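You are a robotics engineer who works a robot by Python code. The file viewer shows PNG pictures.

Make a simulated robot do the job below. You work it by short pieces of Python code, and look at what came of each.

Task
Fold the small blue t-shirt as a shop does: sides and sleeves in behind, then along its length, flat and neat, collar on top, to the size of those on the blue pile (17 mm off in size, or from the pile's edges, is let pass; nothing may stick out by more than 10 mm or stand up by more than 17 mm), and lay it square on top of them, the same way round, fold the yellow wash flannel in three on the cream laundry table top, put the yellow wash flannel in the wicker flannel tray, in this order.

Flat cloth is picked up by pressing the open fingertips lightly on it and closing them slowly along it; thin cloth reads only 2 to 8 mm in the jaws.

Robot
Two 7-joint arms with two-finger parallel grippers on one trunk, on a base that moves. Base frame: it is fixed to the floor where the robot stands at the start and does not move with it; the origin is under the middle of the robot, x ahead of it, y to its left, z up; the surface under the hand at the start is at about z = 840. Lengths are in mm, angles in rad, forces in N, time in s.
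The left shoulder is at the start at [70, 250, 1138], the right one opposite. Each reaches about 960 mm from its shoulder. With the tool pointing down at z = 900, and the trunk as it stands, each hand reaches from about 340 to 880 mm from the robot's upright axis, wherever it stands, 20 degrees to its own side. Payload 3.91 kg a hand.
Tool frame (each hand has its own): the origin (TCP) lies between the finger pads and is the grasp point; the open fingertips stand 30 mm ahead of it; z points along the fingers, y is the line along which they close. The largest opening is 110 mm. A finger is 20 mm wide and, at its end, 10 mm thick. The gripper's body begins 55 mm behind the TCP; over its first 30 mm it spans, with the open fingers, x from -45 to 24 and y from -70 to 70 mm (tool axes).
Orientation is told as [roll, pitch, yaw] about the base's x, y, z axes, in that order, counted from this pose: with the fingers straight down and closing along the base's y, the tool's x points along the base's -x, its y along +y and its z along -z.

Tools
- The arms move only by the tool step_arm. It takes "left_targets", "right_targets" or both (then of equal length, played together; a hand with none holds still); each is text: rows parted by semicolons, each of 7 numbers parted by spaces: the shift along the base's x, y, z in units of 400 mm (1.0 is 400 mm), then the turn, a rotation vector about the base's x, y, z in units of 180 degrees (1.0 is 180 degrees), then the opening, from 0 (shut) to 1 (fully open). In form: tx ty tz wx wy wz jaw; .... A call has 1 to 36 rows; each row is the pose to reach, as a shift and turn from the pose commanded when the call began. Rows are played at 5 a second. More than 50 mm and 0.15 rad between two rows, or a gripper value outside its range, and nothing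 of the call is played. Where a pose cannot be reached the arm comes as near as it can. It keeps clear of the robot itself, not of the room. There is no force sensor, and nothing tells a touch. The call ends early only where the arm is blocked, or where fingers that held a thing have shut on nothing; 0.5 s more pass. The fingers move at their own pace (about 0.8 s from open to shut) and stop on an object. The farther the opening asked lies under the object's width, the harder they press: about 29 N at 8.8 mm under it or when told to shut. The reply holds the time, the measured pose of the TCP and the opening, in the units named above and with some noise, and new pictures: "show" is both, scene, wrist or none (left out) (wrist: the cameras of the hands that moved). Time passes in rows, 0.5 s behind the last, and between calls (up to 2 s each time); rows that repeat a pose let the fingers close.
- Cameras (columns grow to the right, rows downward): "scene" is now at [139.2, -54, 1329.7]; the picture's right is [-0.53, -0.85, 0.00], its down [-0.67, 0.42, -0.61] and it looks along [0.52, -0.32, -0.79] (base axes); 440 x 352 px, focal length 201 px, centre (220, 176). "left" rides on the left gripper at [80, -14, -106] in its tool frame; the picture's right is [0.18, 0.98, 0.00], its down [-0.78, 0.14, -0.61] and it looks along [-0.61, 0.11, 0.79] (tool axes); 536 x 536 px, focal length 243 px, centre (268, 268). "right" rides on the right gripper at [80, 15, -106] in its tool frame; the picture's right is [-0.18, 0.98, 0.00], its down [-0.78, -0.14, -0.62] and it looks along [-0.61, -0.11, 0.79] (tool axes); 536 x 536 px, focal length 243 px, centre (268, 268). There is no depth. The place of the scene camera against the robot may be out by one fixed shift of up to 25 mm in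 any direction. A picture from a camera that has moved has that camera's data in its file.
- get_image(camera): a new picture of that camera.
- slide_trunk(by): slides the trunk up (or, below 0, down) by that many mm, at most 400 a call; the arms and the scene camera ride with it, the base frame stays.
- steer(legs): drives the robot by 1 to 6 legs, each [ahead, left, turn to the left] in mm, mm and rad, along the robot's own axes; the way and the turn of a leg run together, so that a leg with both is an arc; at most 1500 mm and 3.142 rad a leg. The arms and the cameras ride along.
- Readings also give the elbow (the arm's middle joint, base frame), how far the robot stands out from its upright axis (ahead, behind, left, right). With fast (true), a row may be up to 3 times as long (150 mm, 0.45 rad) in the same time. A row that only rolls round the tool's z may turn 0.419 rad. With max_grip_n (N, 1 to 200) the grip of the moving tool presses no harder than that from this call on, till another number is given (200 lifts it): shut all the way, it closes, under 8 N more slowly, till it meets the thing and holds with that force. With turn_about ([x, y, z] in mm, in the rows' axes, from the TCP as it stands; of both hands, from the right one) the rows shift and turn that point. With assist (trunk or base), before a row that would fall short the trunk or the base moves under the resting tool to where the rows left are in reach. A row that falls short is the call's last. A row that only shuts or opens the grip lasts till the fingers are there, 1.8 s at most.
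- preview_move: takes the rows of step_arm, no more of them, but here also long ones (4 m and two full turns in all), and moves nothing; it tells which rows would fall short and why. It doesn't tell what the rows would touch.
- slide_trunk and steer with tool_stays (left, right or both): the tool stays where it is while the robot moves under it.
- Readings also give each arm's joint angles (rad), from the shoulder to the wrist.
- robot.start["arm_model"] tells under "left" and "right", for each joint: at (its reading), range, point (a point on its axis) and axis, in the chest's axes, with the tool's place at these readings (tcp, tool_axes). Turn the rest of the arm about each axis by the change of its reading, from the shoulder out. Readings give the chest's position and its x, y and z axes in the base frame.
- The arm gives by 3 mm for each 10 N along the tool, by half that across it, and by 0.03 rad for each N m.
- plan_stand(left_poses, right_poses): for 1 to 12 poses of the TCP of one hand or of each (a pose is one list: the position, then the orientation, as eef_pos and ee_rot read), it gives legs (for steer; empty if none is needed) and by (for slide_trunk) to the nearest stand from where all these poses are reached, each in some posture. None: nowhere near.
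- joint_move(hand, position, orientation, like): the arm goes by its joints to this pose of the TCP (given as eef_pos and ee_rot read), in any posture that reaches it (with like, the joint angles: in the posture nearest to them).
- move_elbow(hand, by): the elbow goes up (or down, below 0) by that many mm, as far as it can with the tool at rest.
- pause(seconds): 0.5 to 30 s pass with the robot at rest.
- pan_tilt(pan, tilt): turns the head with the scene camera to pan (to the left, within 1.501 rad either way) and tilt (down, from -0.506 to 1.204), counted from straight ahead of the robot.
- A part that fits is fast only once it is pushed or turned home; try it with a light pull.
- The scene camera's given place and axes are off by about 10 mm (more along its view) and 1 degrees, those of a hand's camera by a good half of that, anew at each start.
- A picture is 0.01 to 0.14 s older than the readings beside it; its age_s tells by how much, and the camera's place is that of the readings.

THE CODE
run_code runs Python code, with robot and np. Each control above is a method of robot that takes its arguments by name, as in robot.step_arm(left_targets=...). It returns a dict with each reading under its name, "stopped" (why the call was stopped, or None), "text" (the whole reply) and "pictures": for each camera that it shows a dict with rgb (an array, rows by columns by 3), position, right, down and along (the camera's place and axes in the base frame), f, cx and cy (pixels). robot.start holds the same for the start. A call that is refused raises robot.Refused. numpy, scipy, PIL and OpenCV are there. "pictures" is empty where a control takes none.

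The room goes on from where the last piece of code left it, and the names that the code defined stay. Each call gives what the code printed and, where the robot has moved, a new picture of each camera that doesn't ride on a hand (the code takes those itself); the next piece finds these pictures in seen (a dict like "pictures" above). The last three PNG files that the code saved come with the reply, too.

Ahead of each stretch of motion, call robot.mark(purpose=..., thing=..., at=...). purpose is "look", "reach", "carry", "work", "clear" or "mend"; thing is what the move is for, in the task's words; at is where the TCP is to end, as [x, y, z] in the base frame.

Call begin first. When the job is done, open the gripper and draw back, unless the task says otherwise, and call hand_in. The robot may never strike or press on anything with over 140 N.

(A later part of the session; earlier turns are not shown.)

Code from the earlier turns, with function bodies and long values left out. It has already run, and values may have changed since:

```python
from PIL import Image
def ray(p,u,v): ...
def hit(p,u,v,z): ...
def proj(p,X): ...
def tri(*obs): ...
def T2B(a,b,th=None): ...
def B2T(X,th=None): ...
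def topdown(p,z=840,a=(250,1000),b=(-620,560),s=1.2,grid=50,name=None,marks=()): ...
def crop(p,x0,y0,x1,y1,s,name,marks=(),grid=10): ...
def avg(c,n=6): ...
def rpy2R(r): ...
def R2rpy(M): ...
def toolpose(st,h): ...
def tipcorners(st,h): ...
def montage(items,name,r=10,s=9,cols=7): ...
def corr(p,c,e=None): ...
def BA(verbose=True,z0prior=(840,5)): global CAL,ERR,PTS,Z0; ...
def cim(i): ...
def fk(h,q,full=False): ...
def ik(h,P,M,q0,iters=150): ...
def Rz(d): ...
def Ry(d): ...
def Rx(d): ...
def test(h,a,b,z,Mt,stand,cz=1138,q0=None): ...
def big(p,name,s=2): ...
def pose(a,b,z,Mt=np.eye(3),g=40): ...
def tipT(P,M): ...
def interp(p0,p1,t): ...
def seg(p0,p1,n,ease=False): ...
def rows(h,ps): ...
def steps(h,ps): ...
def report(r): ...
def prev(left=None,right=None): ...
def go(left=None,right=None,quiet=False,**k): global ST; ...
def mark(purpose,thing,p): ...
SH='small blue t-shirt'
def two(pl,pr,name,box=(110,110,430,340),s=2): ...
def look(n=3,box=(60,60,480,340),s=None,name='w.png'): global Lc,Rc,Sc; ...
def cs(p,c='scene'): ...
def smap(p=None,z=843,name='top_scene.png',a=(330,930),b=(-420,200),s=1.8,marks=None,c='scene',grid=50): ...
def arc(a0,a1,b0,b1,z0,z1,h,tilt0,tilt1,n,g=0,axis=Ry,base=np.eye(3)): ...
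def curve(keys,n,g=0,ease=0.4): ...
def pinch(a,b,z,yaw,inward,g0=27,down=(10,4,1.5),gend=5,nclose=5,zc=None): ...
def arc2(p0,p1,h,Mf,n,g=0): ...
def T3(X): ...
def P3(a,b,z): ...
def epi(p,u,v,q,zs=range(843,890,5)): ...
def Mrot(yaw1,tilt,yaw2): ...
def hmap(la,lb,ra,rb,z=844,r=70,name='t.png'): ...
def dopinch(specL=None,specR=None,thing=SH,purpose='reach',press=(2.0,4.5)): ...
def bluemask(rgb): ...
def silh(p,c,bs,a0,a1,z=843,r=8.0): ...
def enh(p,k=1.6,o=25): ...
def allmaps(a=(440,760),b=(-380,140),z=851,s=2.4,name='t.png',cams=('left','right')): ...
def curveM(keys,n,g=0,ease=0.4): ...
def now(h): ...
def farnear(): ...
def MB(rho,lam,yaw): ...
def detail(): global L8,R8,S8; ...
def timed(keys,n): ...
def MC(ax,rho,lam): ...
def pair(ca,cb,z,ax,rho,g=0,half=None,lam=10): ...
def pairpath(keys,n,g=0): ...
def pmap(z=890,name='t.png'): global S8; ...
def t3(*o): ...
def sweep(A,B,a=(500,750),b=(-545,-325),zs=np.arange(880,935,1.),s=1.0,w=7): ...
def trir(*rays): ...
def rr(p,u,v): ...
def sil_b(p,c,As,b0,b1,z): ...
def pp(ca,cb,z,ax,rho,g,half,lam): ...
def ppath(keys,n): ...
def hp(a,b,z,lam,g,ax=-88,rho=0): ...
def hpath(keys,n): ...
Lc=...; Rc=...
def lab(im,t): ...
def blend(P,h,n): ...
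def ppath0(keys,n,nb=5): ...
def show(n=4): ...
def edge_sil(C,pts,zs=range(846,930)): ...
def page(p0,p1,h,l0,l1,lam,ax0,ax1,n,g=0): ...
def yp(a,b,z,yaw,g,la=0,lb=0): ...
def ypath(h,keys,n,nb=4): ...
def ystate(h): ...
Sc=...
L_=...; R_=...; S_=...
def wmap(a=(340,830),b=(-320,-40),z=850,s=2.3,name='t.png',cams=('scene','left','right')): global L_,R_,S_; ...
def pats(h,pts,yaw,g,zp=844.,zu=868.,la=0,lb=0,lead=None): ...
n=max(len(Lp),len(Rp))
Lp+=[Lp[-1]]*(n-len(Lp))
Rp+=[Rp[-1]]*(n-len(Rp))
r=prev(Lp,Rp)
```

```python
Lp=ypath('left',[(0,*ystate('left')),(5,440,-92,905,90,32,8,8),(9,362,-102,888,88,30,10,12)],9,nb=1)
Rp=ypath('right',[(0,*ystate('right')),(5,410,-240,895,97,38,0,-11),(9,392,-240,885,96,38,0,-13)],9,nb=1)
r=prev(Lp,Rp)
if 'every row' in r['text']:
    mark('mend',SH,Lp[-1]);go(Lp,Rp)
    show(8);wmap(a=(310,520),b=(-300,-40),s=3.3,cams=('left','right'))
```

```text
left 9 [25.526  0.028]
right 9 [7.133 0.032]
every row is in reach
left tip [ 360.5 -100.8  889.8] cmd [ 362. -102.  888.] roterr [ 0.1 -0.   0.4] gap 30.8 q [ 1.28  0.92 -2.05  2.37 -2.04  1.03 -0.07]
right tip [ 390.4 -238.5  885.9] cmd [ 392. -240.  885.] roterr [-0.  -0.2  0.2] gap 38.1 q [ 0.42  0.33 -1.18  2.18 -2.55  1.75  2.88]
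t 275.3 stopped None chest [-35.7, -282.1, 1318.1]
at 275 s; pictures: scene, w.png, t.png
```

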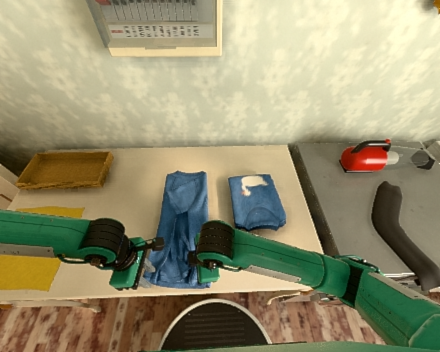

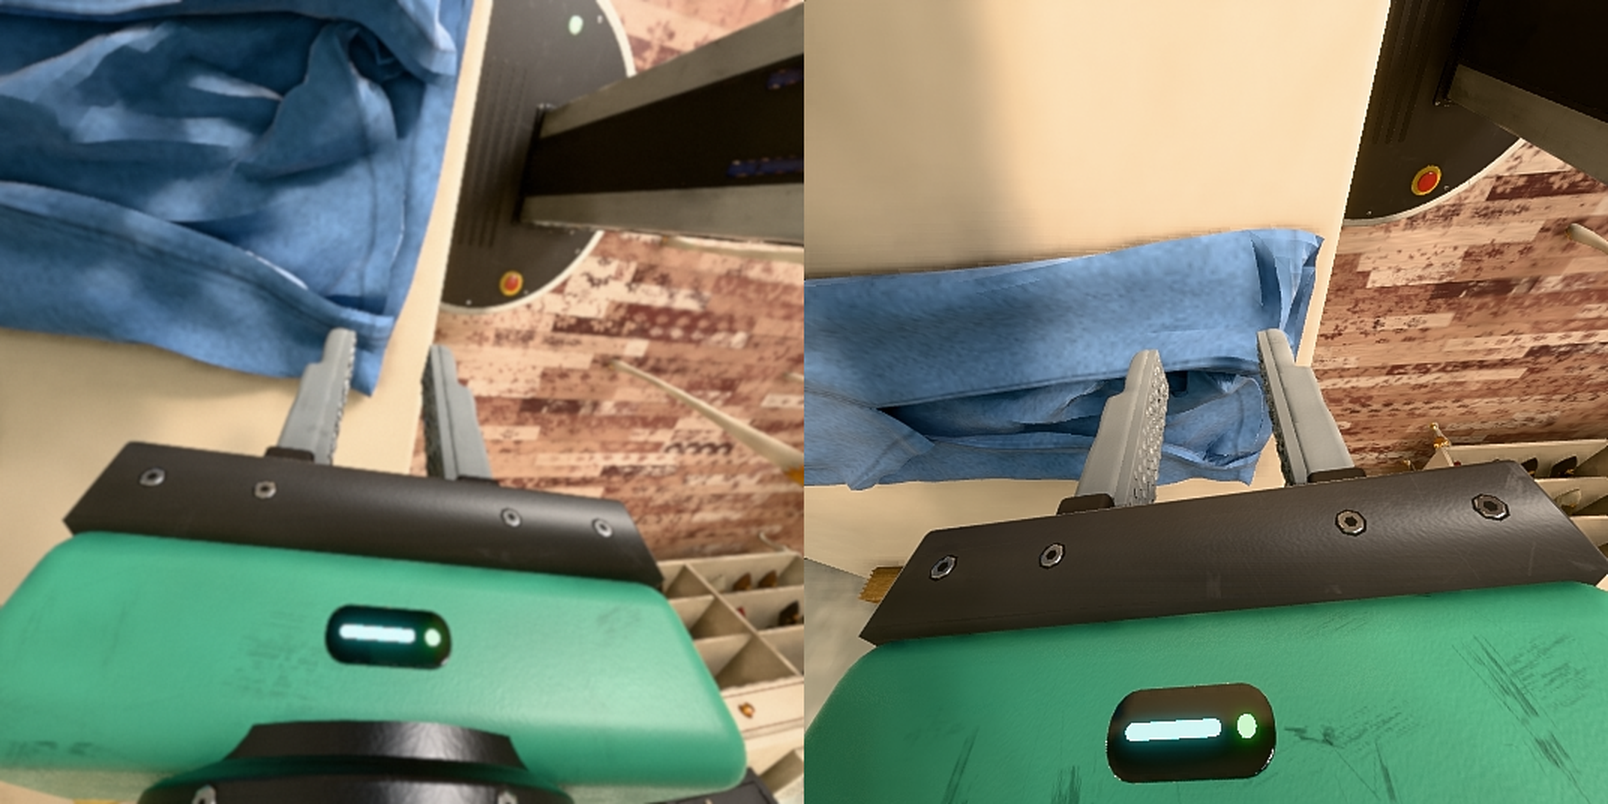

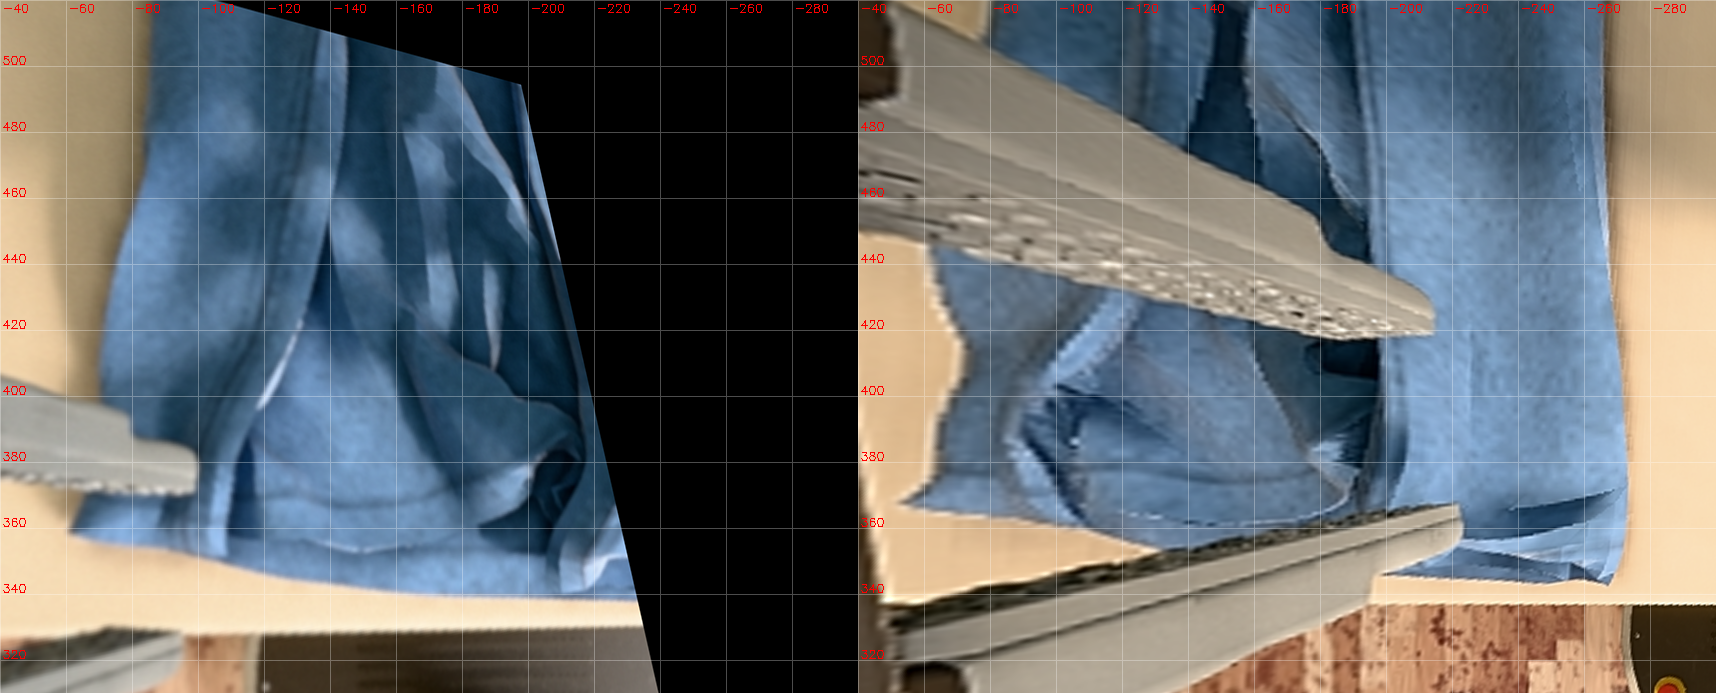

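```python
Lp=ypath('left',[(0,*ystate('left')),(7,374,-104,886,44,32,8,5),(13,378,-105,872,-2,30,8,0),(16,378,-105,849,-2,30,8,0),(21,378,-106,848,-2,6,8,0),(22,378,-106,848,-2,0,8,0),(25,378,-96,878,-2,0,14,5),(28,379,-62,882,-2,0,15,16),(32,380,-32,860,-2,0,10,28)],32,nb=1)
Rp=ypath('right',[(0,*ystate('right')),(6,388,-246,858,96,38,0,-9),(10,388,-247,844.5,96,38,0,-8),(32,388,-247,844.5,96,38,0,-8)],32,nb=1)
r=prev(Lp,Rp)
if 'every row' in r['text']:
    mark('mend',SH,Lp[-1]);go(Lp,Rp)
    show(8);wmap(a=(310,640),b=(-300,20),s=2,cams=('scene','left','right'))
```

```text
left 32 [15.328  0.156]
right 32 [5.157 0.015]
every row is in reach
Traceback (most recent call last):
  File "code118", line 5, in <module>
    mark('mend',SH,Lp[-1]);go(Lp,Rp)
                           ~~^^^^^^^
  File "code13", line 44, in go
    r=robot.step_arm(**kw,**k);ST=r
Refused: row 10 steps farther than a row can; nothing moved
at 275 s; pictures: scene
```

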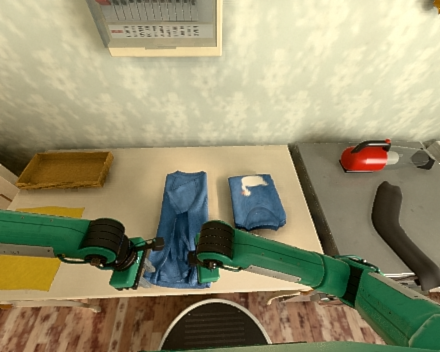

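```python
Lp=ypath('left',[(0,*ystate('left')),(7,374,-104,886,47,32,8,6),(15,378,-105,870,-2,30,8,0),(18,378,-105,849,-2,30,8,0),(23,378,-106,848,-2,6,8,0),(24,378,-106,848,-2,0,8,0),(27,378,-96,878,-2,0,14,5),(30,379,-62,882,-2,0,15,16),(34,380,-32,860,-2,0,10,28)],34,nb=1)
Rp=ypath('right',[(0,*ystate('right')),(6,388,-246,858,96,38,0,-9),(10,388,-247,844.5,96,38,0,-8),(34,388,-247,844.5,96,38,0,-8)],34,nb=1)
r=prev(Lp,Rp)
if 'every row' in r['text']:
    mark('mend',SH,Lp[-1]);go(Lp,Rp)
    show(8);wmap(a=(310,640),b=(-300,20),s=2,cams=('scene','left','right'))
```

```text
left 34 [15.328  0.126]
right 34 [5.157 0.015]
every row is in reach
left tip [379.  -30.6 861.4] cmd [380. -32. 860.] roterr [0.1 0.1 0.1] gap 2.4 q [ 1.29  1.22 -2.15  2.21 -1.71  0.66 -2.29]
right tip [ 386.1 -245.   848.2] cmd [ 388.  -247.   844.5] roterr [ 0.2 -0.   0.1] gap 38.1 q [ 0.4   0.32 -1.23  2.1  -2.61  1.75  2.87]
t 284.1 stopped None chest [-36.1, -281.2, 1318.1]
at 284 s; pictures: scene, w.png, t.png
```

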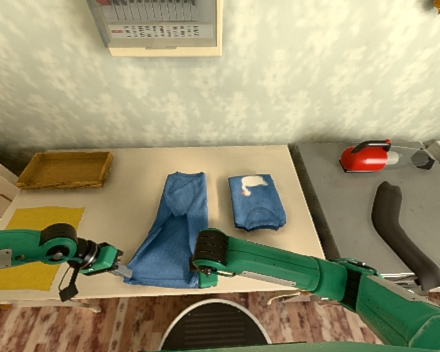

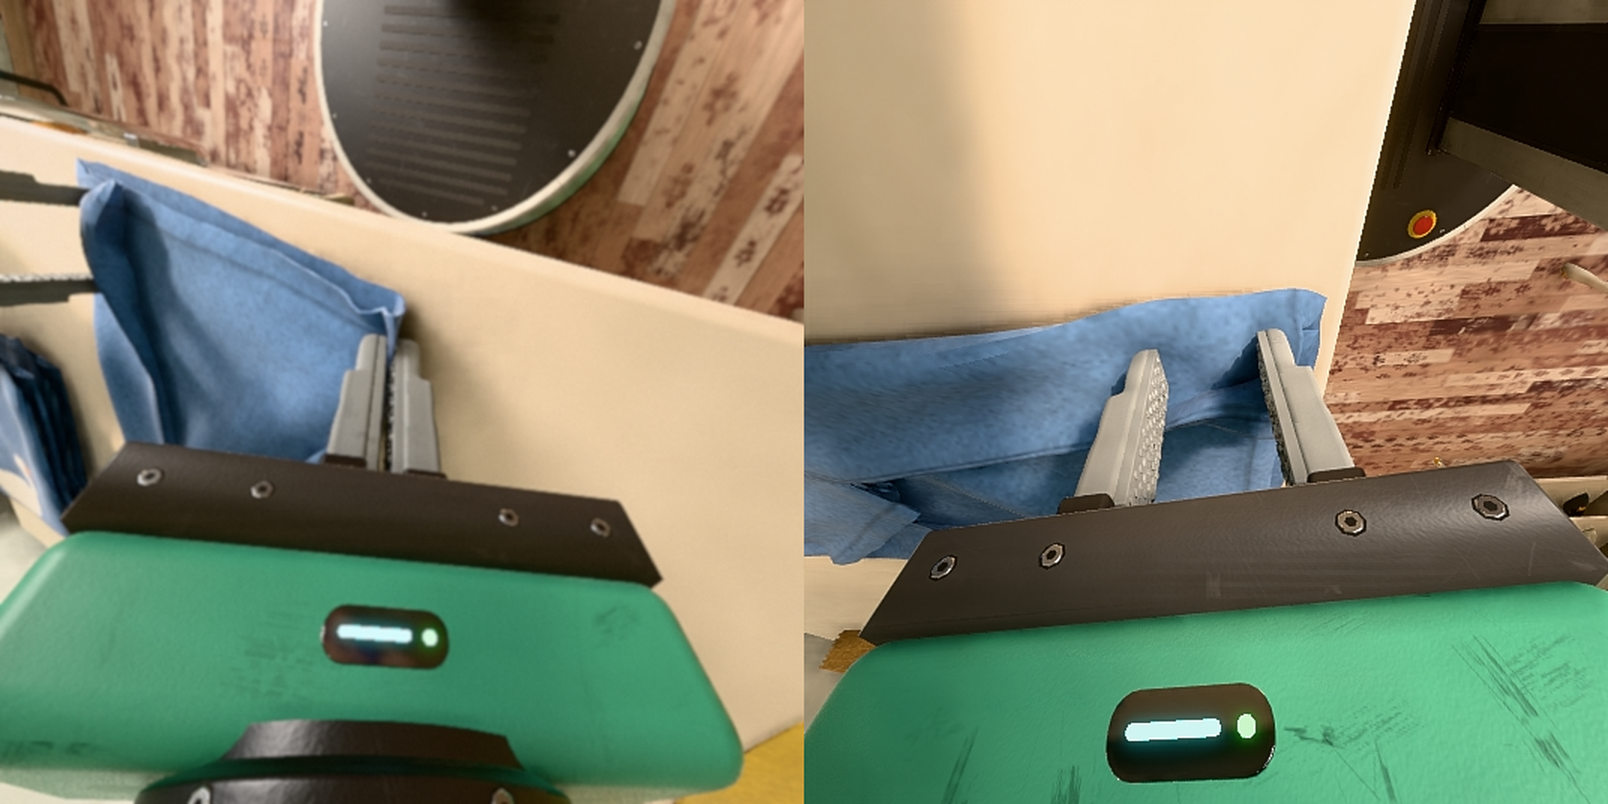

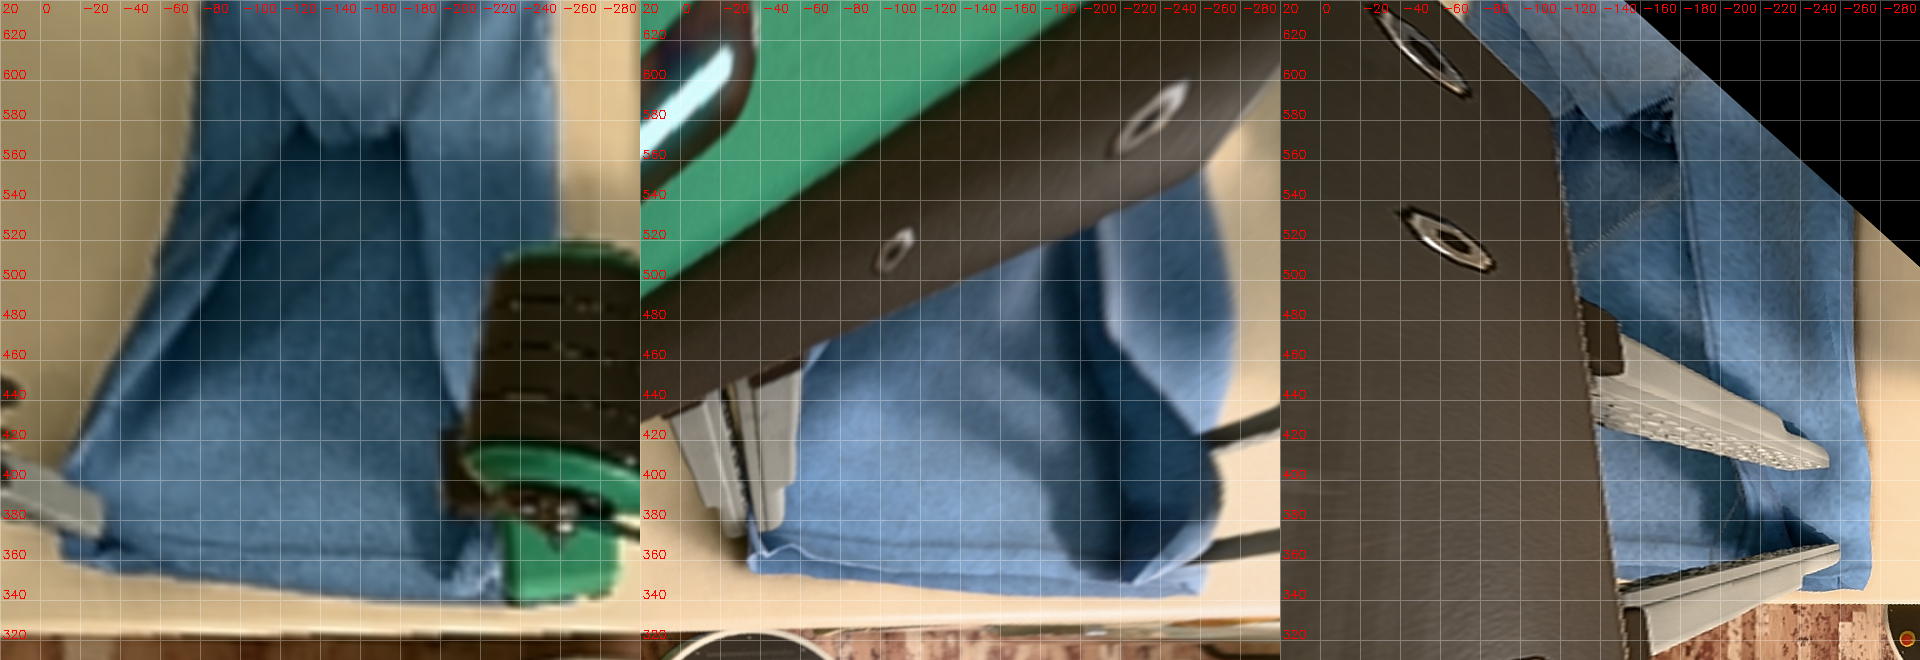

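```python
Lp=ypath('left',[(0,*ystate('left')),(4,380,-62,888,-2,0,15,16),(8,378,-112,890,-1,0,15,-2),(13,374,-160,862,1,0,10,-22)],13,nb=1)
Rp=ypath('right',[(0,*ystate('right')),(2,388,-249,868,96,38,0,-9),(7,420,-330,915,96,38,0,-12),(13,440,-345,920,96,38,0,-12)],13,nb=1)
r=prev(Lp,Rp)
if 'every row' in r['text']:
    mark('mend',SH,Lp[-1]);go(Lp,Rp)
    show(8);wmap(a=(310,800),b=(-300,-20),s=2.1,cams=('scene','left','right'))
```

```text
left 13 [16.1    0.084]
right 13 [26.727  0.014]
every row is in reach
left tip [ 373.3 -159.3  863.3] cmd [ 374. -160.  862.] roterr [ 0.1 -0.3  0.1] gap 2.5 q [ 1.33  0.27 -2.13  2.09 -1.82  1.48 -1.25]
right tip [ 438.3 -344.8  921.1] cmd [ 440. -345.  920.] roterr [ 0.3 -0.   0.2] gap 38.1 q [ 0.46  0.57 -0.99  2.29 -2.33  1.75  2.76]
t 287.8 stopped None chest [-35.7, -284.0, 1318.2]
at 288 s; pictures: scene, w.png, t.png
```

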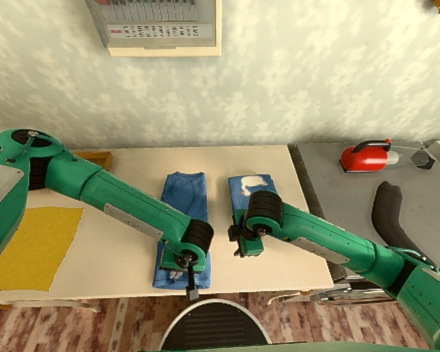

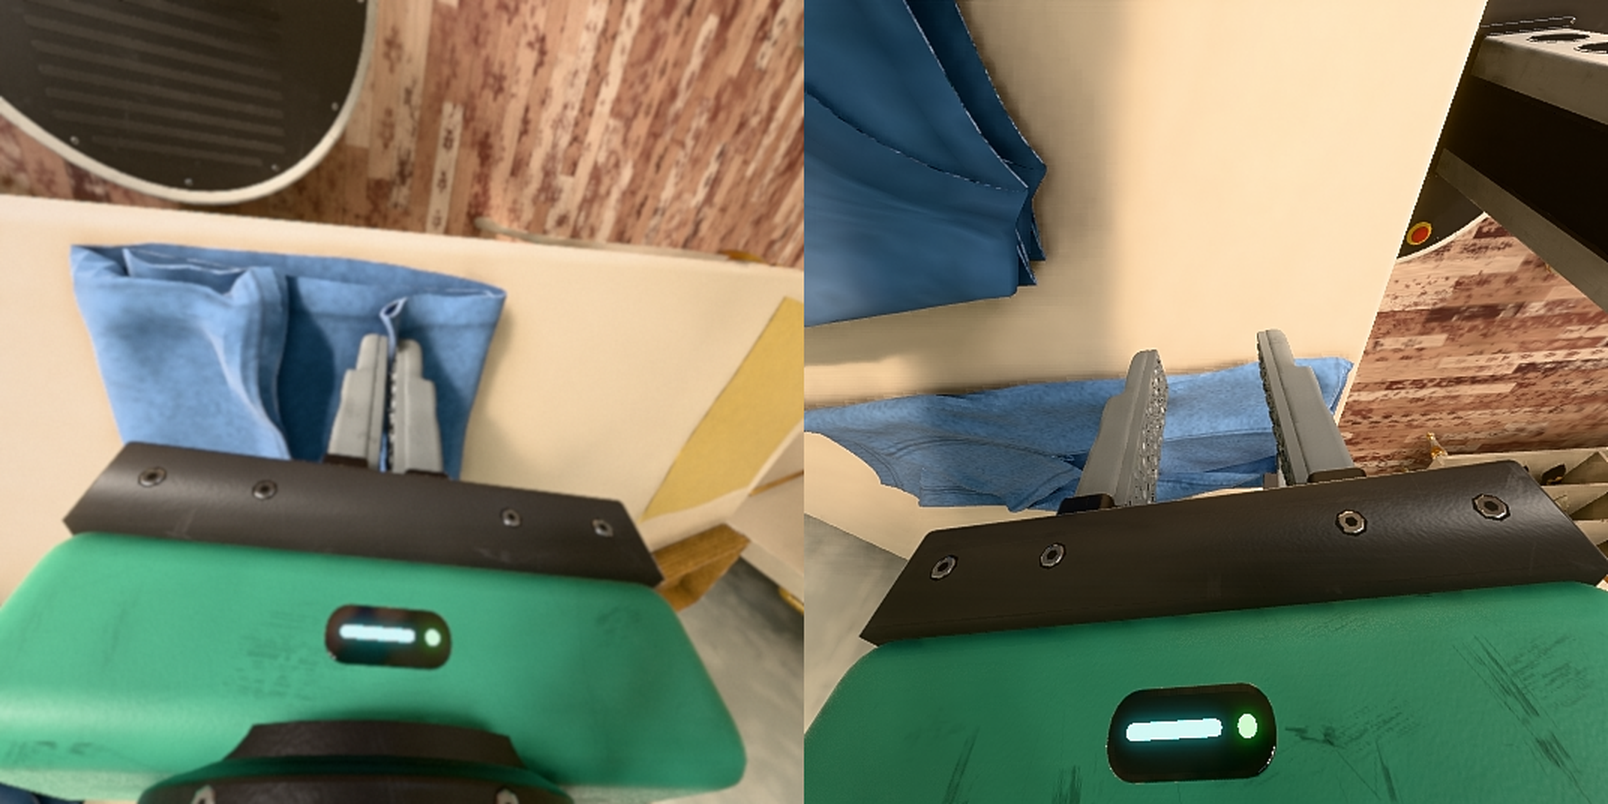

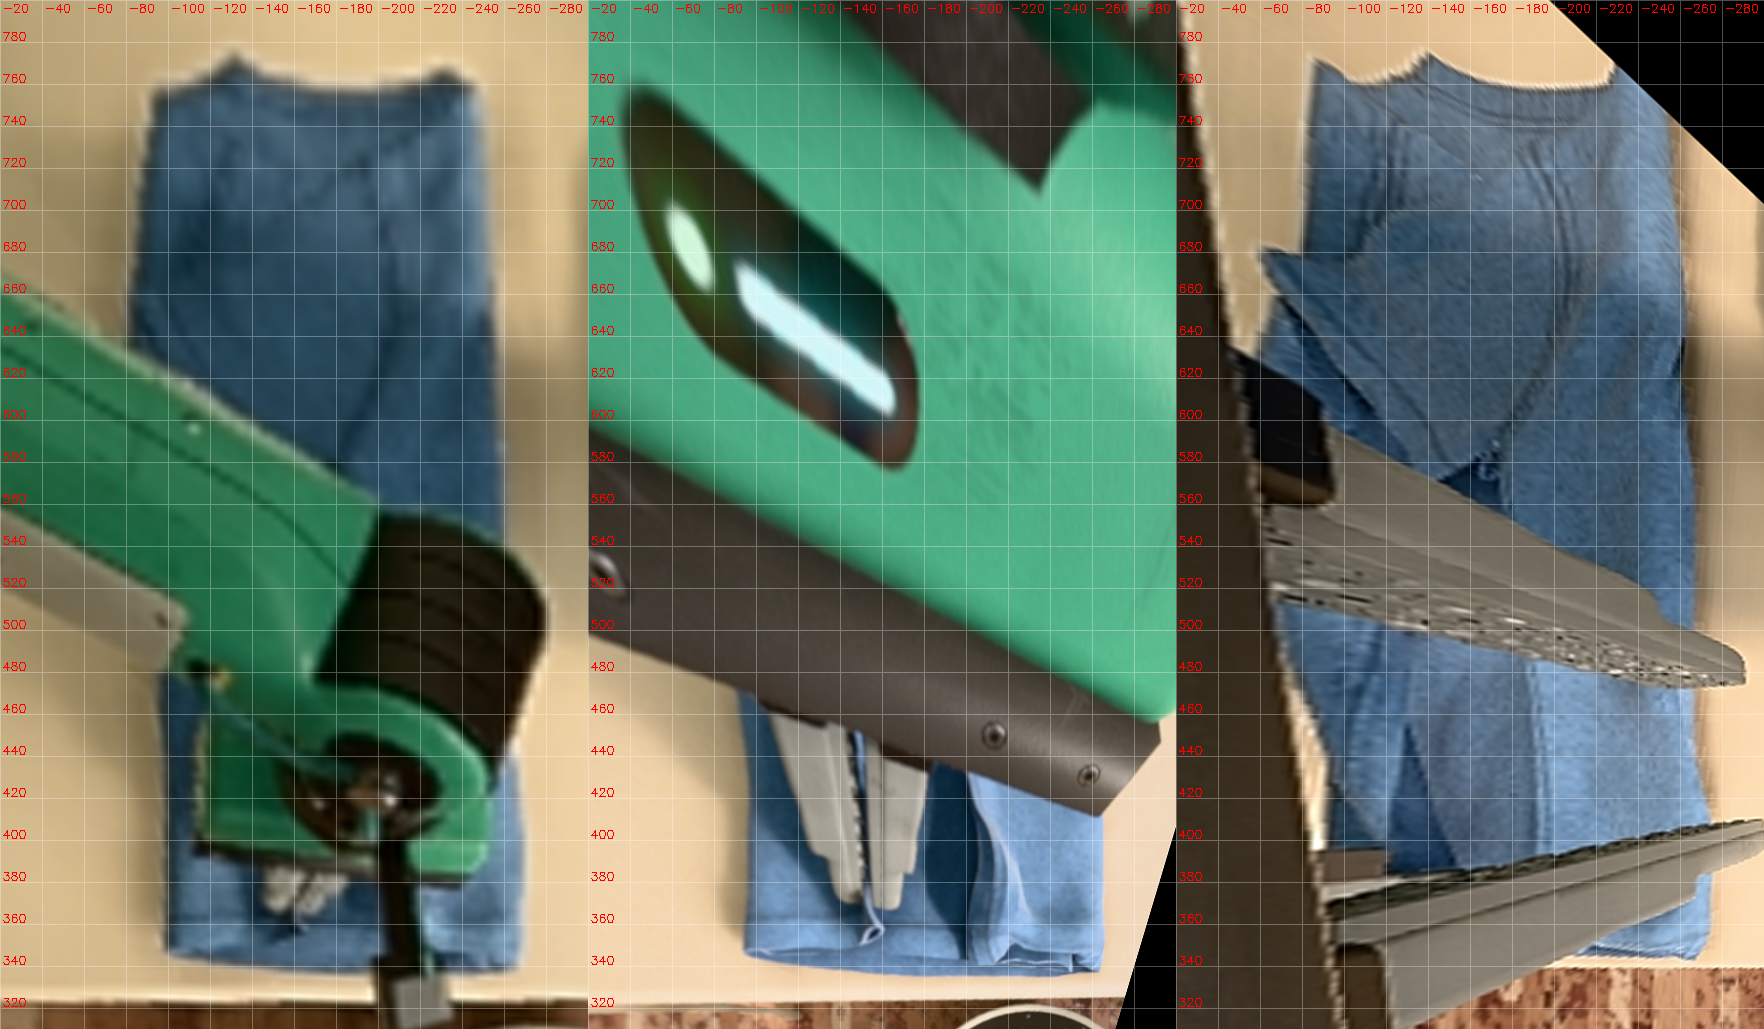

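```python
Lp=ypath('left',[(0,*ystate('left')),(2,374,-163,853,1,0,10,-28),(3,374,-163,853,1,12,10,-28),(4,374,-165,854,1,15,10,-28),(7,376,-178,880,6,18,10,-22),(14,440,-120,915,48,30,10,0),(21,500,-60,915,91,38,4,4)],21,nb=1)
Rp=ypath('right',[(0,*ystate('right')),(12,500,-330,925,95,38,0,-8),(21,640,-275,925,93,38,0,-3)],21,nb=1)
r=prev(Lp,Rp)
if 'every row' in r['text']:
    mark('mend',SH,Lp[-1]);go(Lp,Rp)
    show(8);wmap(a=(310,800),b=(-300,-20),s=2.1,cams=('scene','left','right'))
```

```text
left 21 [18.086  0.131]
right 21 [21.634  0.012]
every row is in reach
left tip [498.6 -57.  915.6] cmd [500. -60. 915.] roterr [0.  0.1 0.3] gap 37.4 q [ 1.38  0.91 -1.89  2.14 -1.85  1.2  -0.28]
right tip [ 637.8 -273.1  925.8] cmd [ 640. -275.  925.] roterr [0.3 0.2 0.3] gap 38.1 q [ 0.81  0.24 -1.01  1.63 -2.29  1.81  2.59]
t 292.6 stopped None chest [-34.1, -282.1, 1317.7]
at 293 s; pictures: scene, w.png, t.png
```

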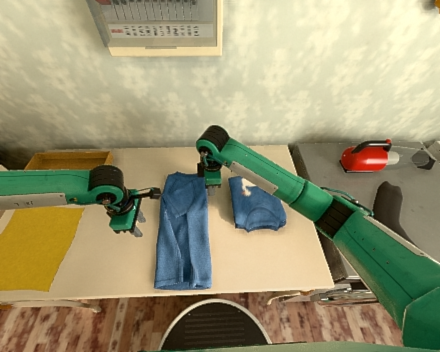

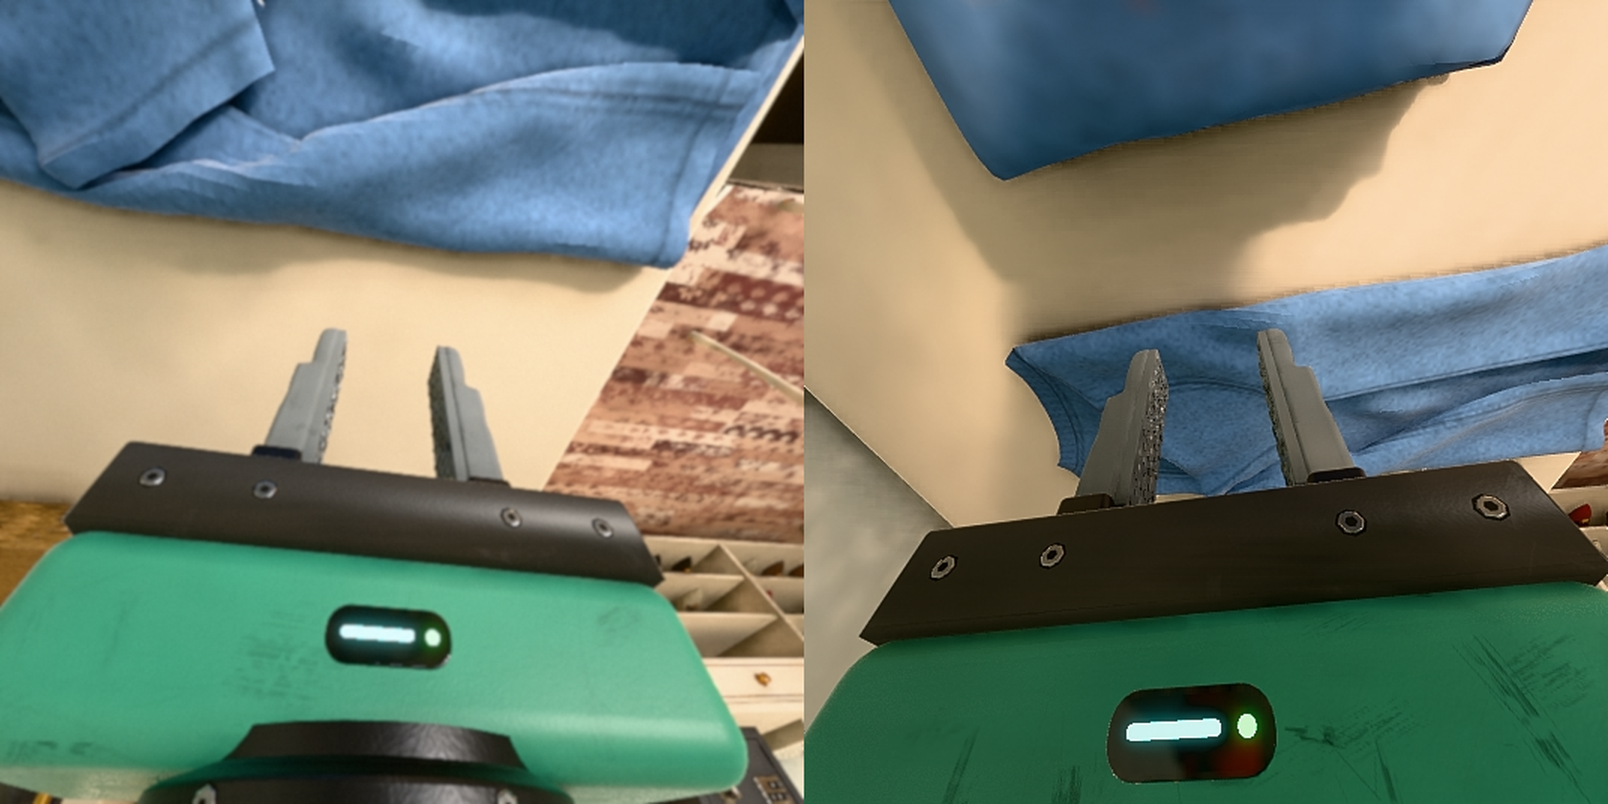

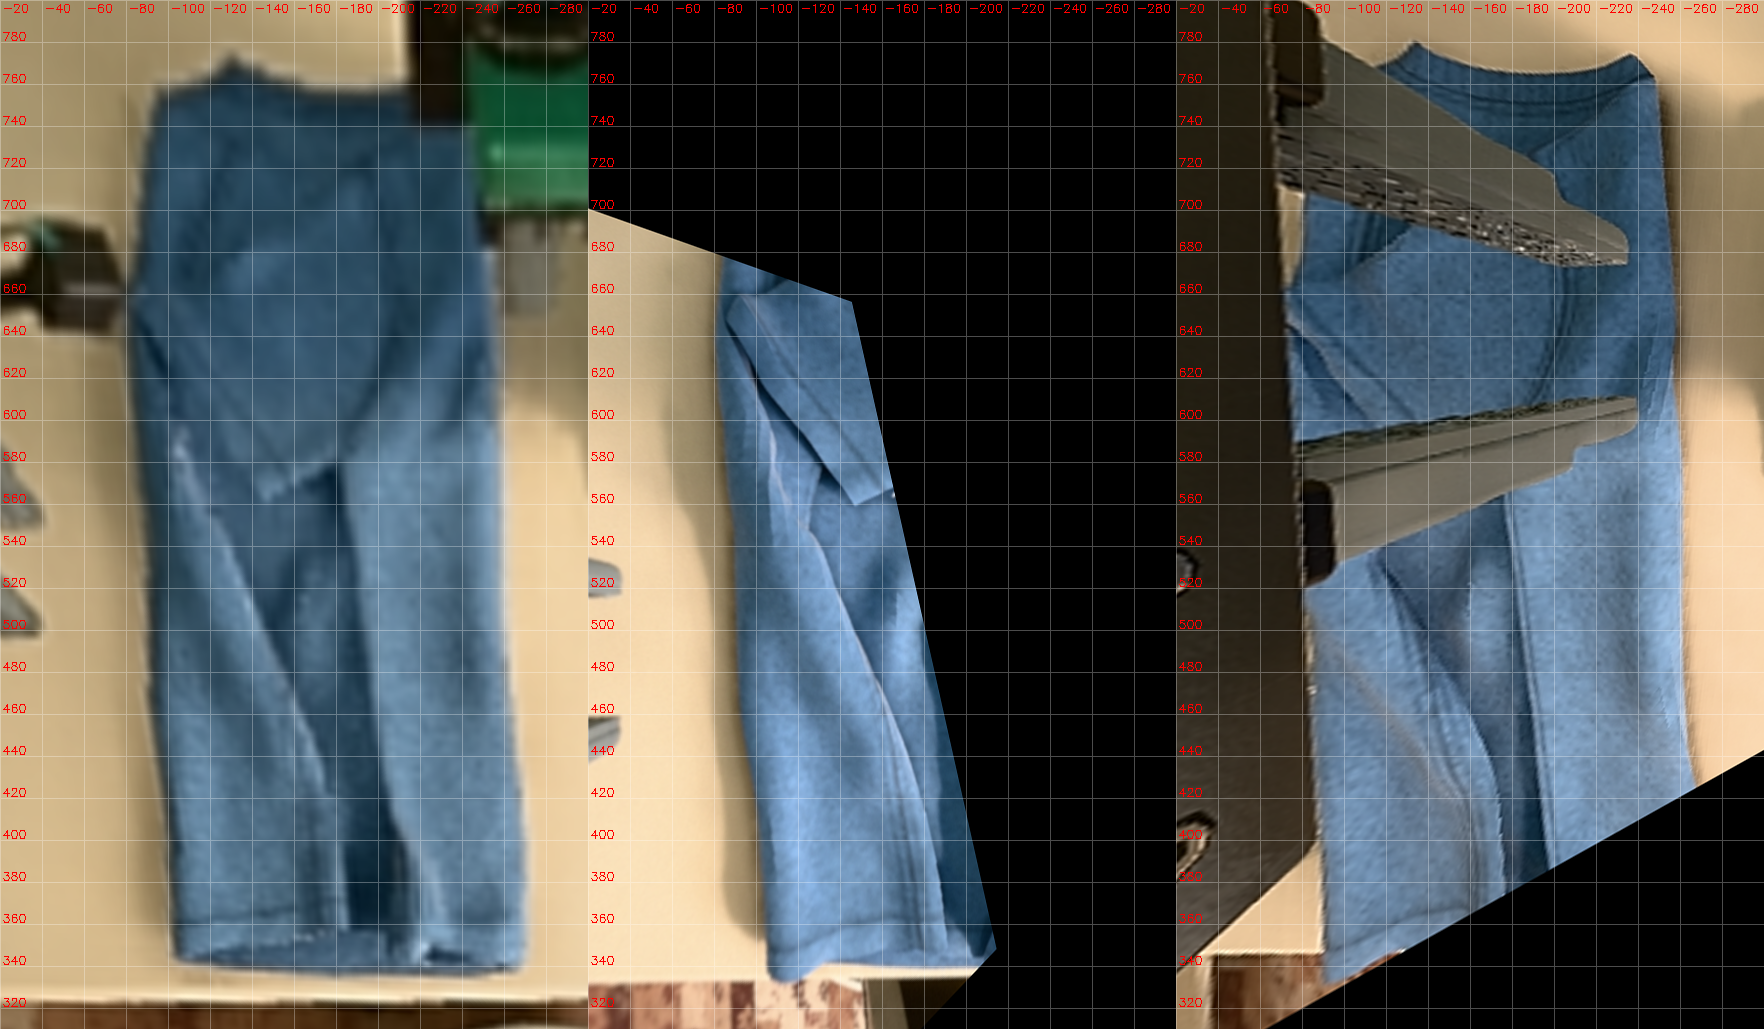

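```python
V9=(Lc,Rc,Sc)
Lp=ypath('left',[(0,*ystate('left')),(7,535,-90,912,52,34,4,4),(13,560,-118,897,14,30,2,2)],13,nb=1)
Rp=ypath('right',[(0,*ystate('right')),(13,700,-285,925,93,38,0,-10)],13,nb=1)
r=prev(Lp,Rp)
if 'every row' in r['text']:
    mark('mend',SH,Lp[-1]);go(Lp,Rp)
    show(8);wmap(a=(430,800),b=(-290,-40),s=2.4,z=855,cams=('scene','left','right'))
    Image.fromarray(np.hstack([topdown(cs(v,'left'),z=860,a=(470,680),b=(-210,-60),s=4.5,grid=20) for v in (V9[0],Lc)])).save('a.png')
    print(T3(cs(V9[0],'left')['position']),T3(L_['position']))
```

```text
left 13 [7.078 0.114]
right 13 [4.734 0.009]
every row is in reach
left tip [ 558.7 -116.2  898. ] cmd [ 560. -118.  897.] roterr [-0.1 -0.2  0.3] gap 31.3 q [ 1.43  0.67 -1.95  1.95 -1.82  1.16 -1.57]
right tip [ 698.3 -283.7  926. ] cmd [ 700. -285.  925.] roterr [-0.1  0.1  0.3] gap 38.1 q [ 0.85  0.25 -0.94  1.47 -2.23  1.68  2.44]
t 295.8 stopped None chest [-34.1, -283.1, 1317.5]
[ 519.  -131.5 1056.4] [ 483.3 -141.1 1038. ]
at 296 s; pictures: scene, w.png, t.png, a.png
```

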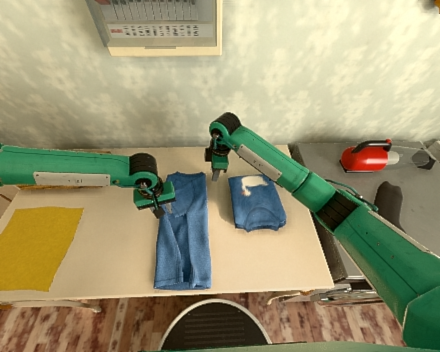

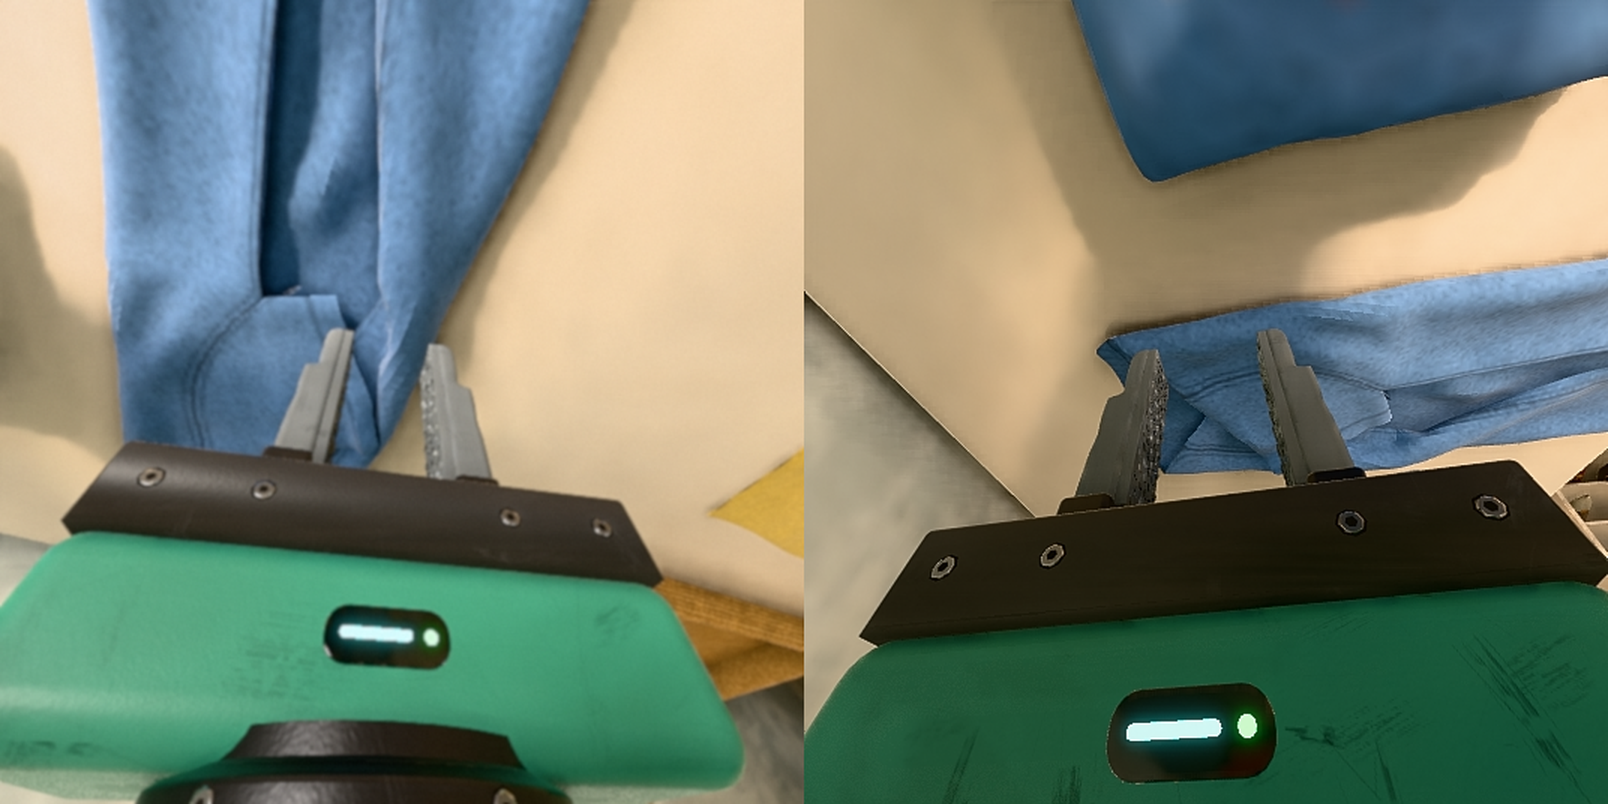

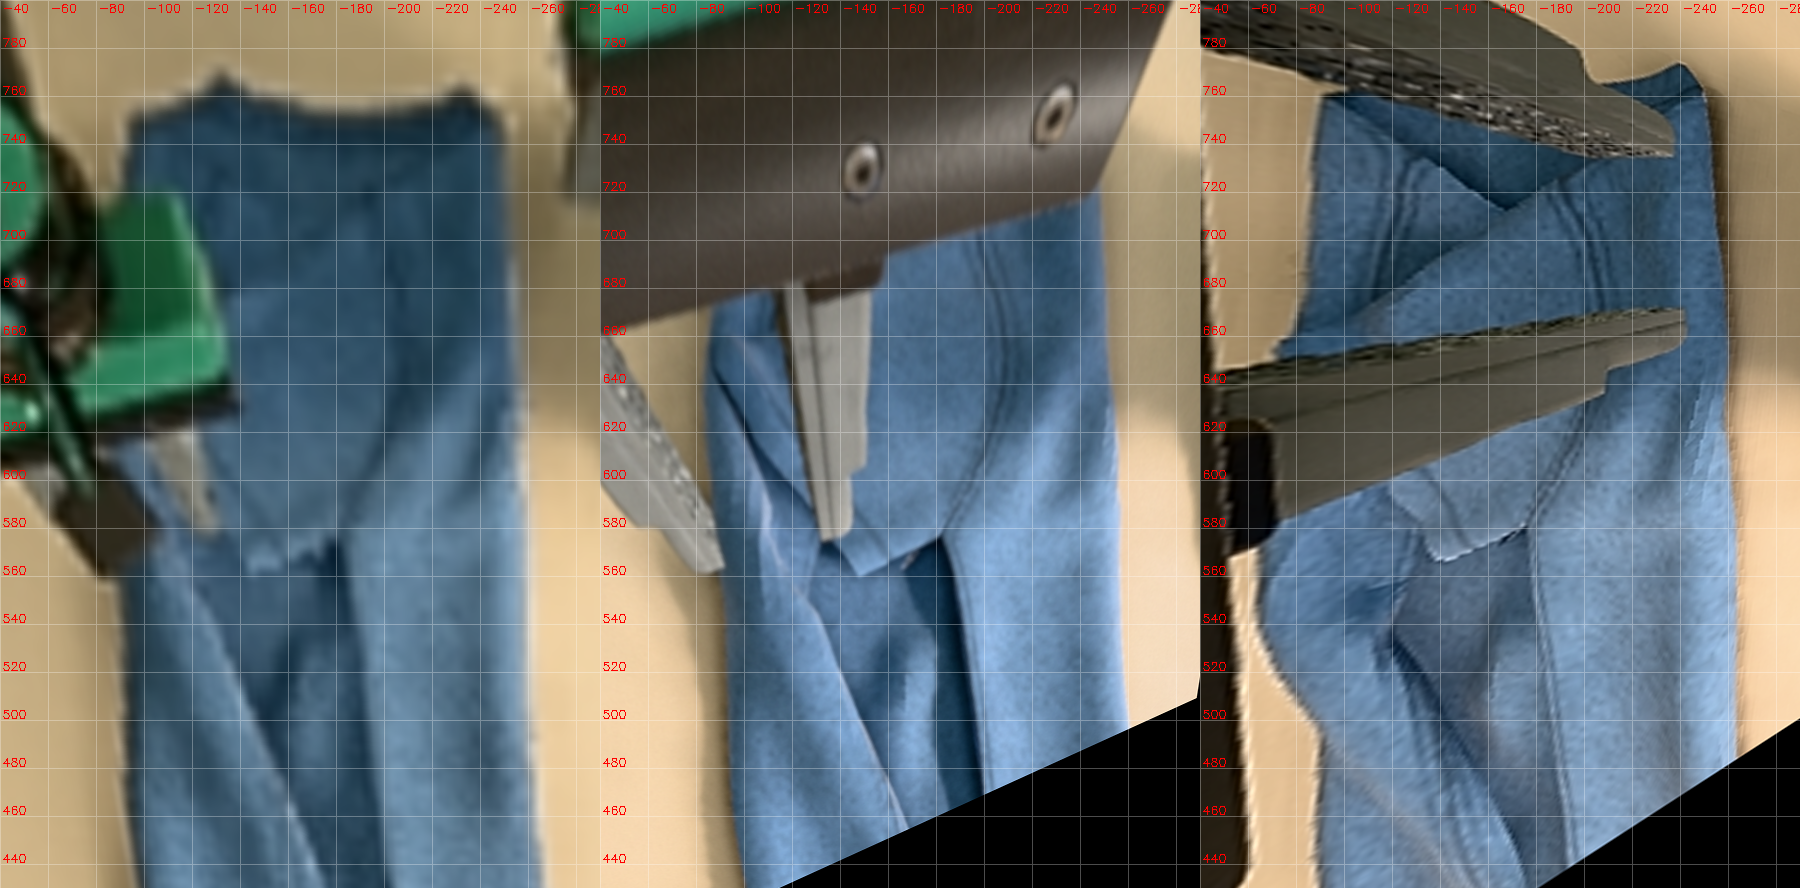

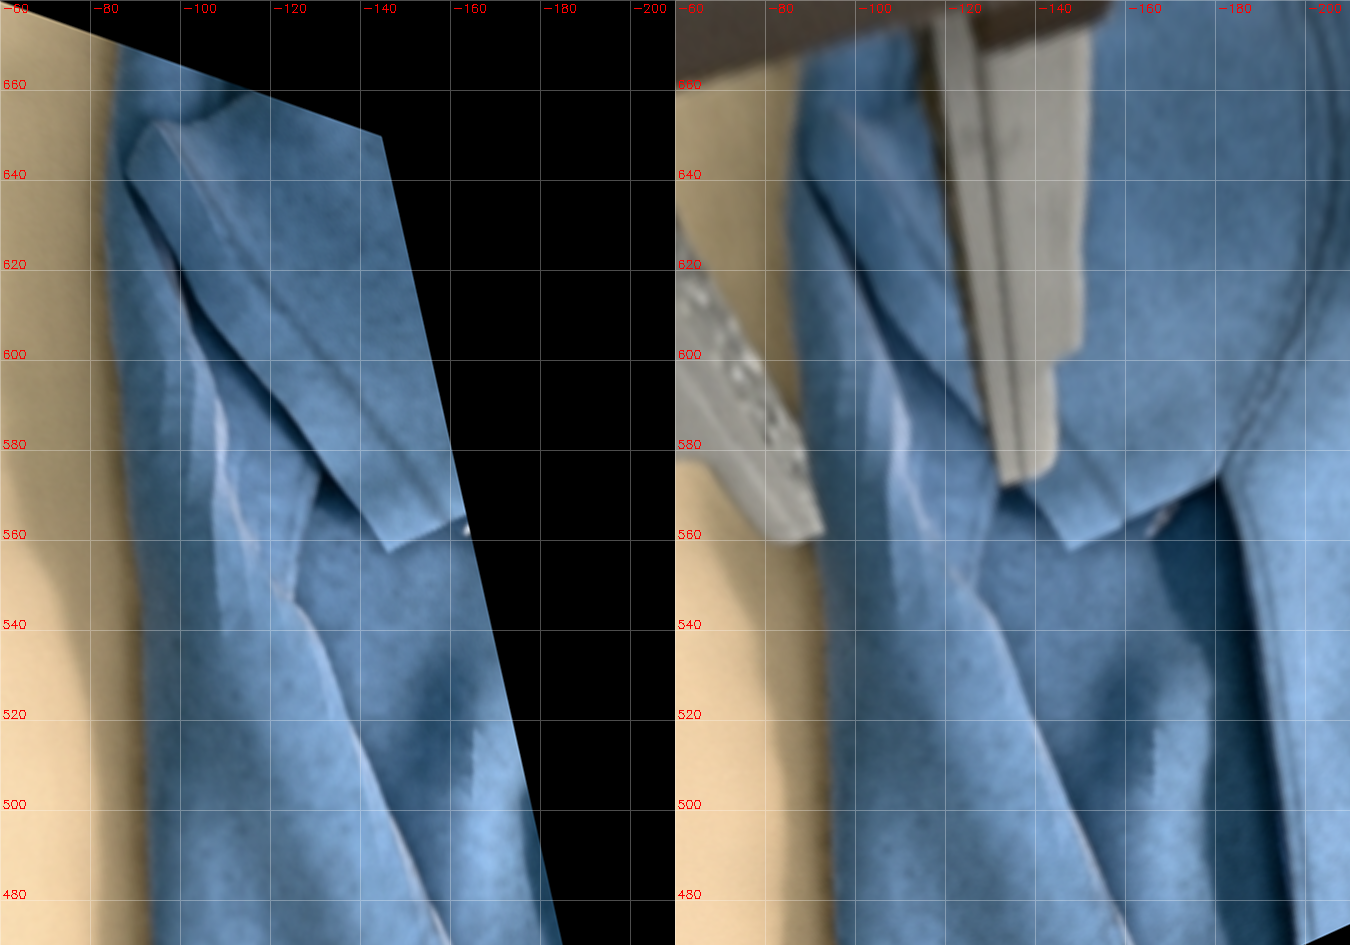

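```python
Lp=ypath('left',[(0,*ystate('left')),(3,546,-127,872,10,30,0,-12),(6,545,-124,852,10,30,0,-14),(11,545,-120,850,10,6,0,-14),(12,545,-120,850,10,0,0,-14),(15,546,-140,864,7,0,0,-24),(18,547,-158,859,4,0,0,-30)],18,nb=1)
r=prev(Lp,None)
if 'every row' in r['text']:
    mark('mend',SH,Lp[-1]);go(Lp,None)
    show(8);wmap(a=(330,800),b=(-290,-40),s=2.2,z=852,cams=('scene','left','right'))
```

```text
left 18 [13.847  0.115]
every row is in reach
left tip [ 545.9 -156.5  860.3] cmd [ 547. -158.  859.] roterr [ 0.1 -0.5  0.2] gap 3.4 q [ 1.41  0.21 -2.11  1.72 -1.84  1.57 -1.45]
right tip [ 698.4 -284.1  925.7] cmd [ 700. -285.  925.] roterr [-0.1  0.1  0.3] gap 38.1 q [ 0.85  0.25 -0.94  1.47 -2.23  1.68  2.44]
t 300.7 stopped None chest [-34.2, -284.1, 1318.1]
at 301 s; pictures: scene, w.png, t.png
```

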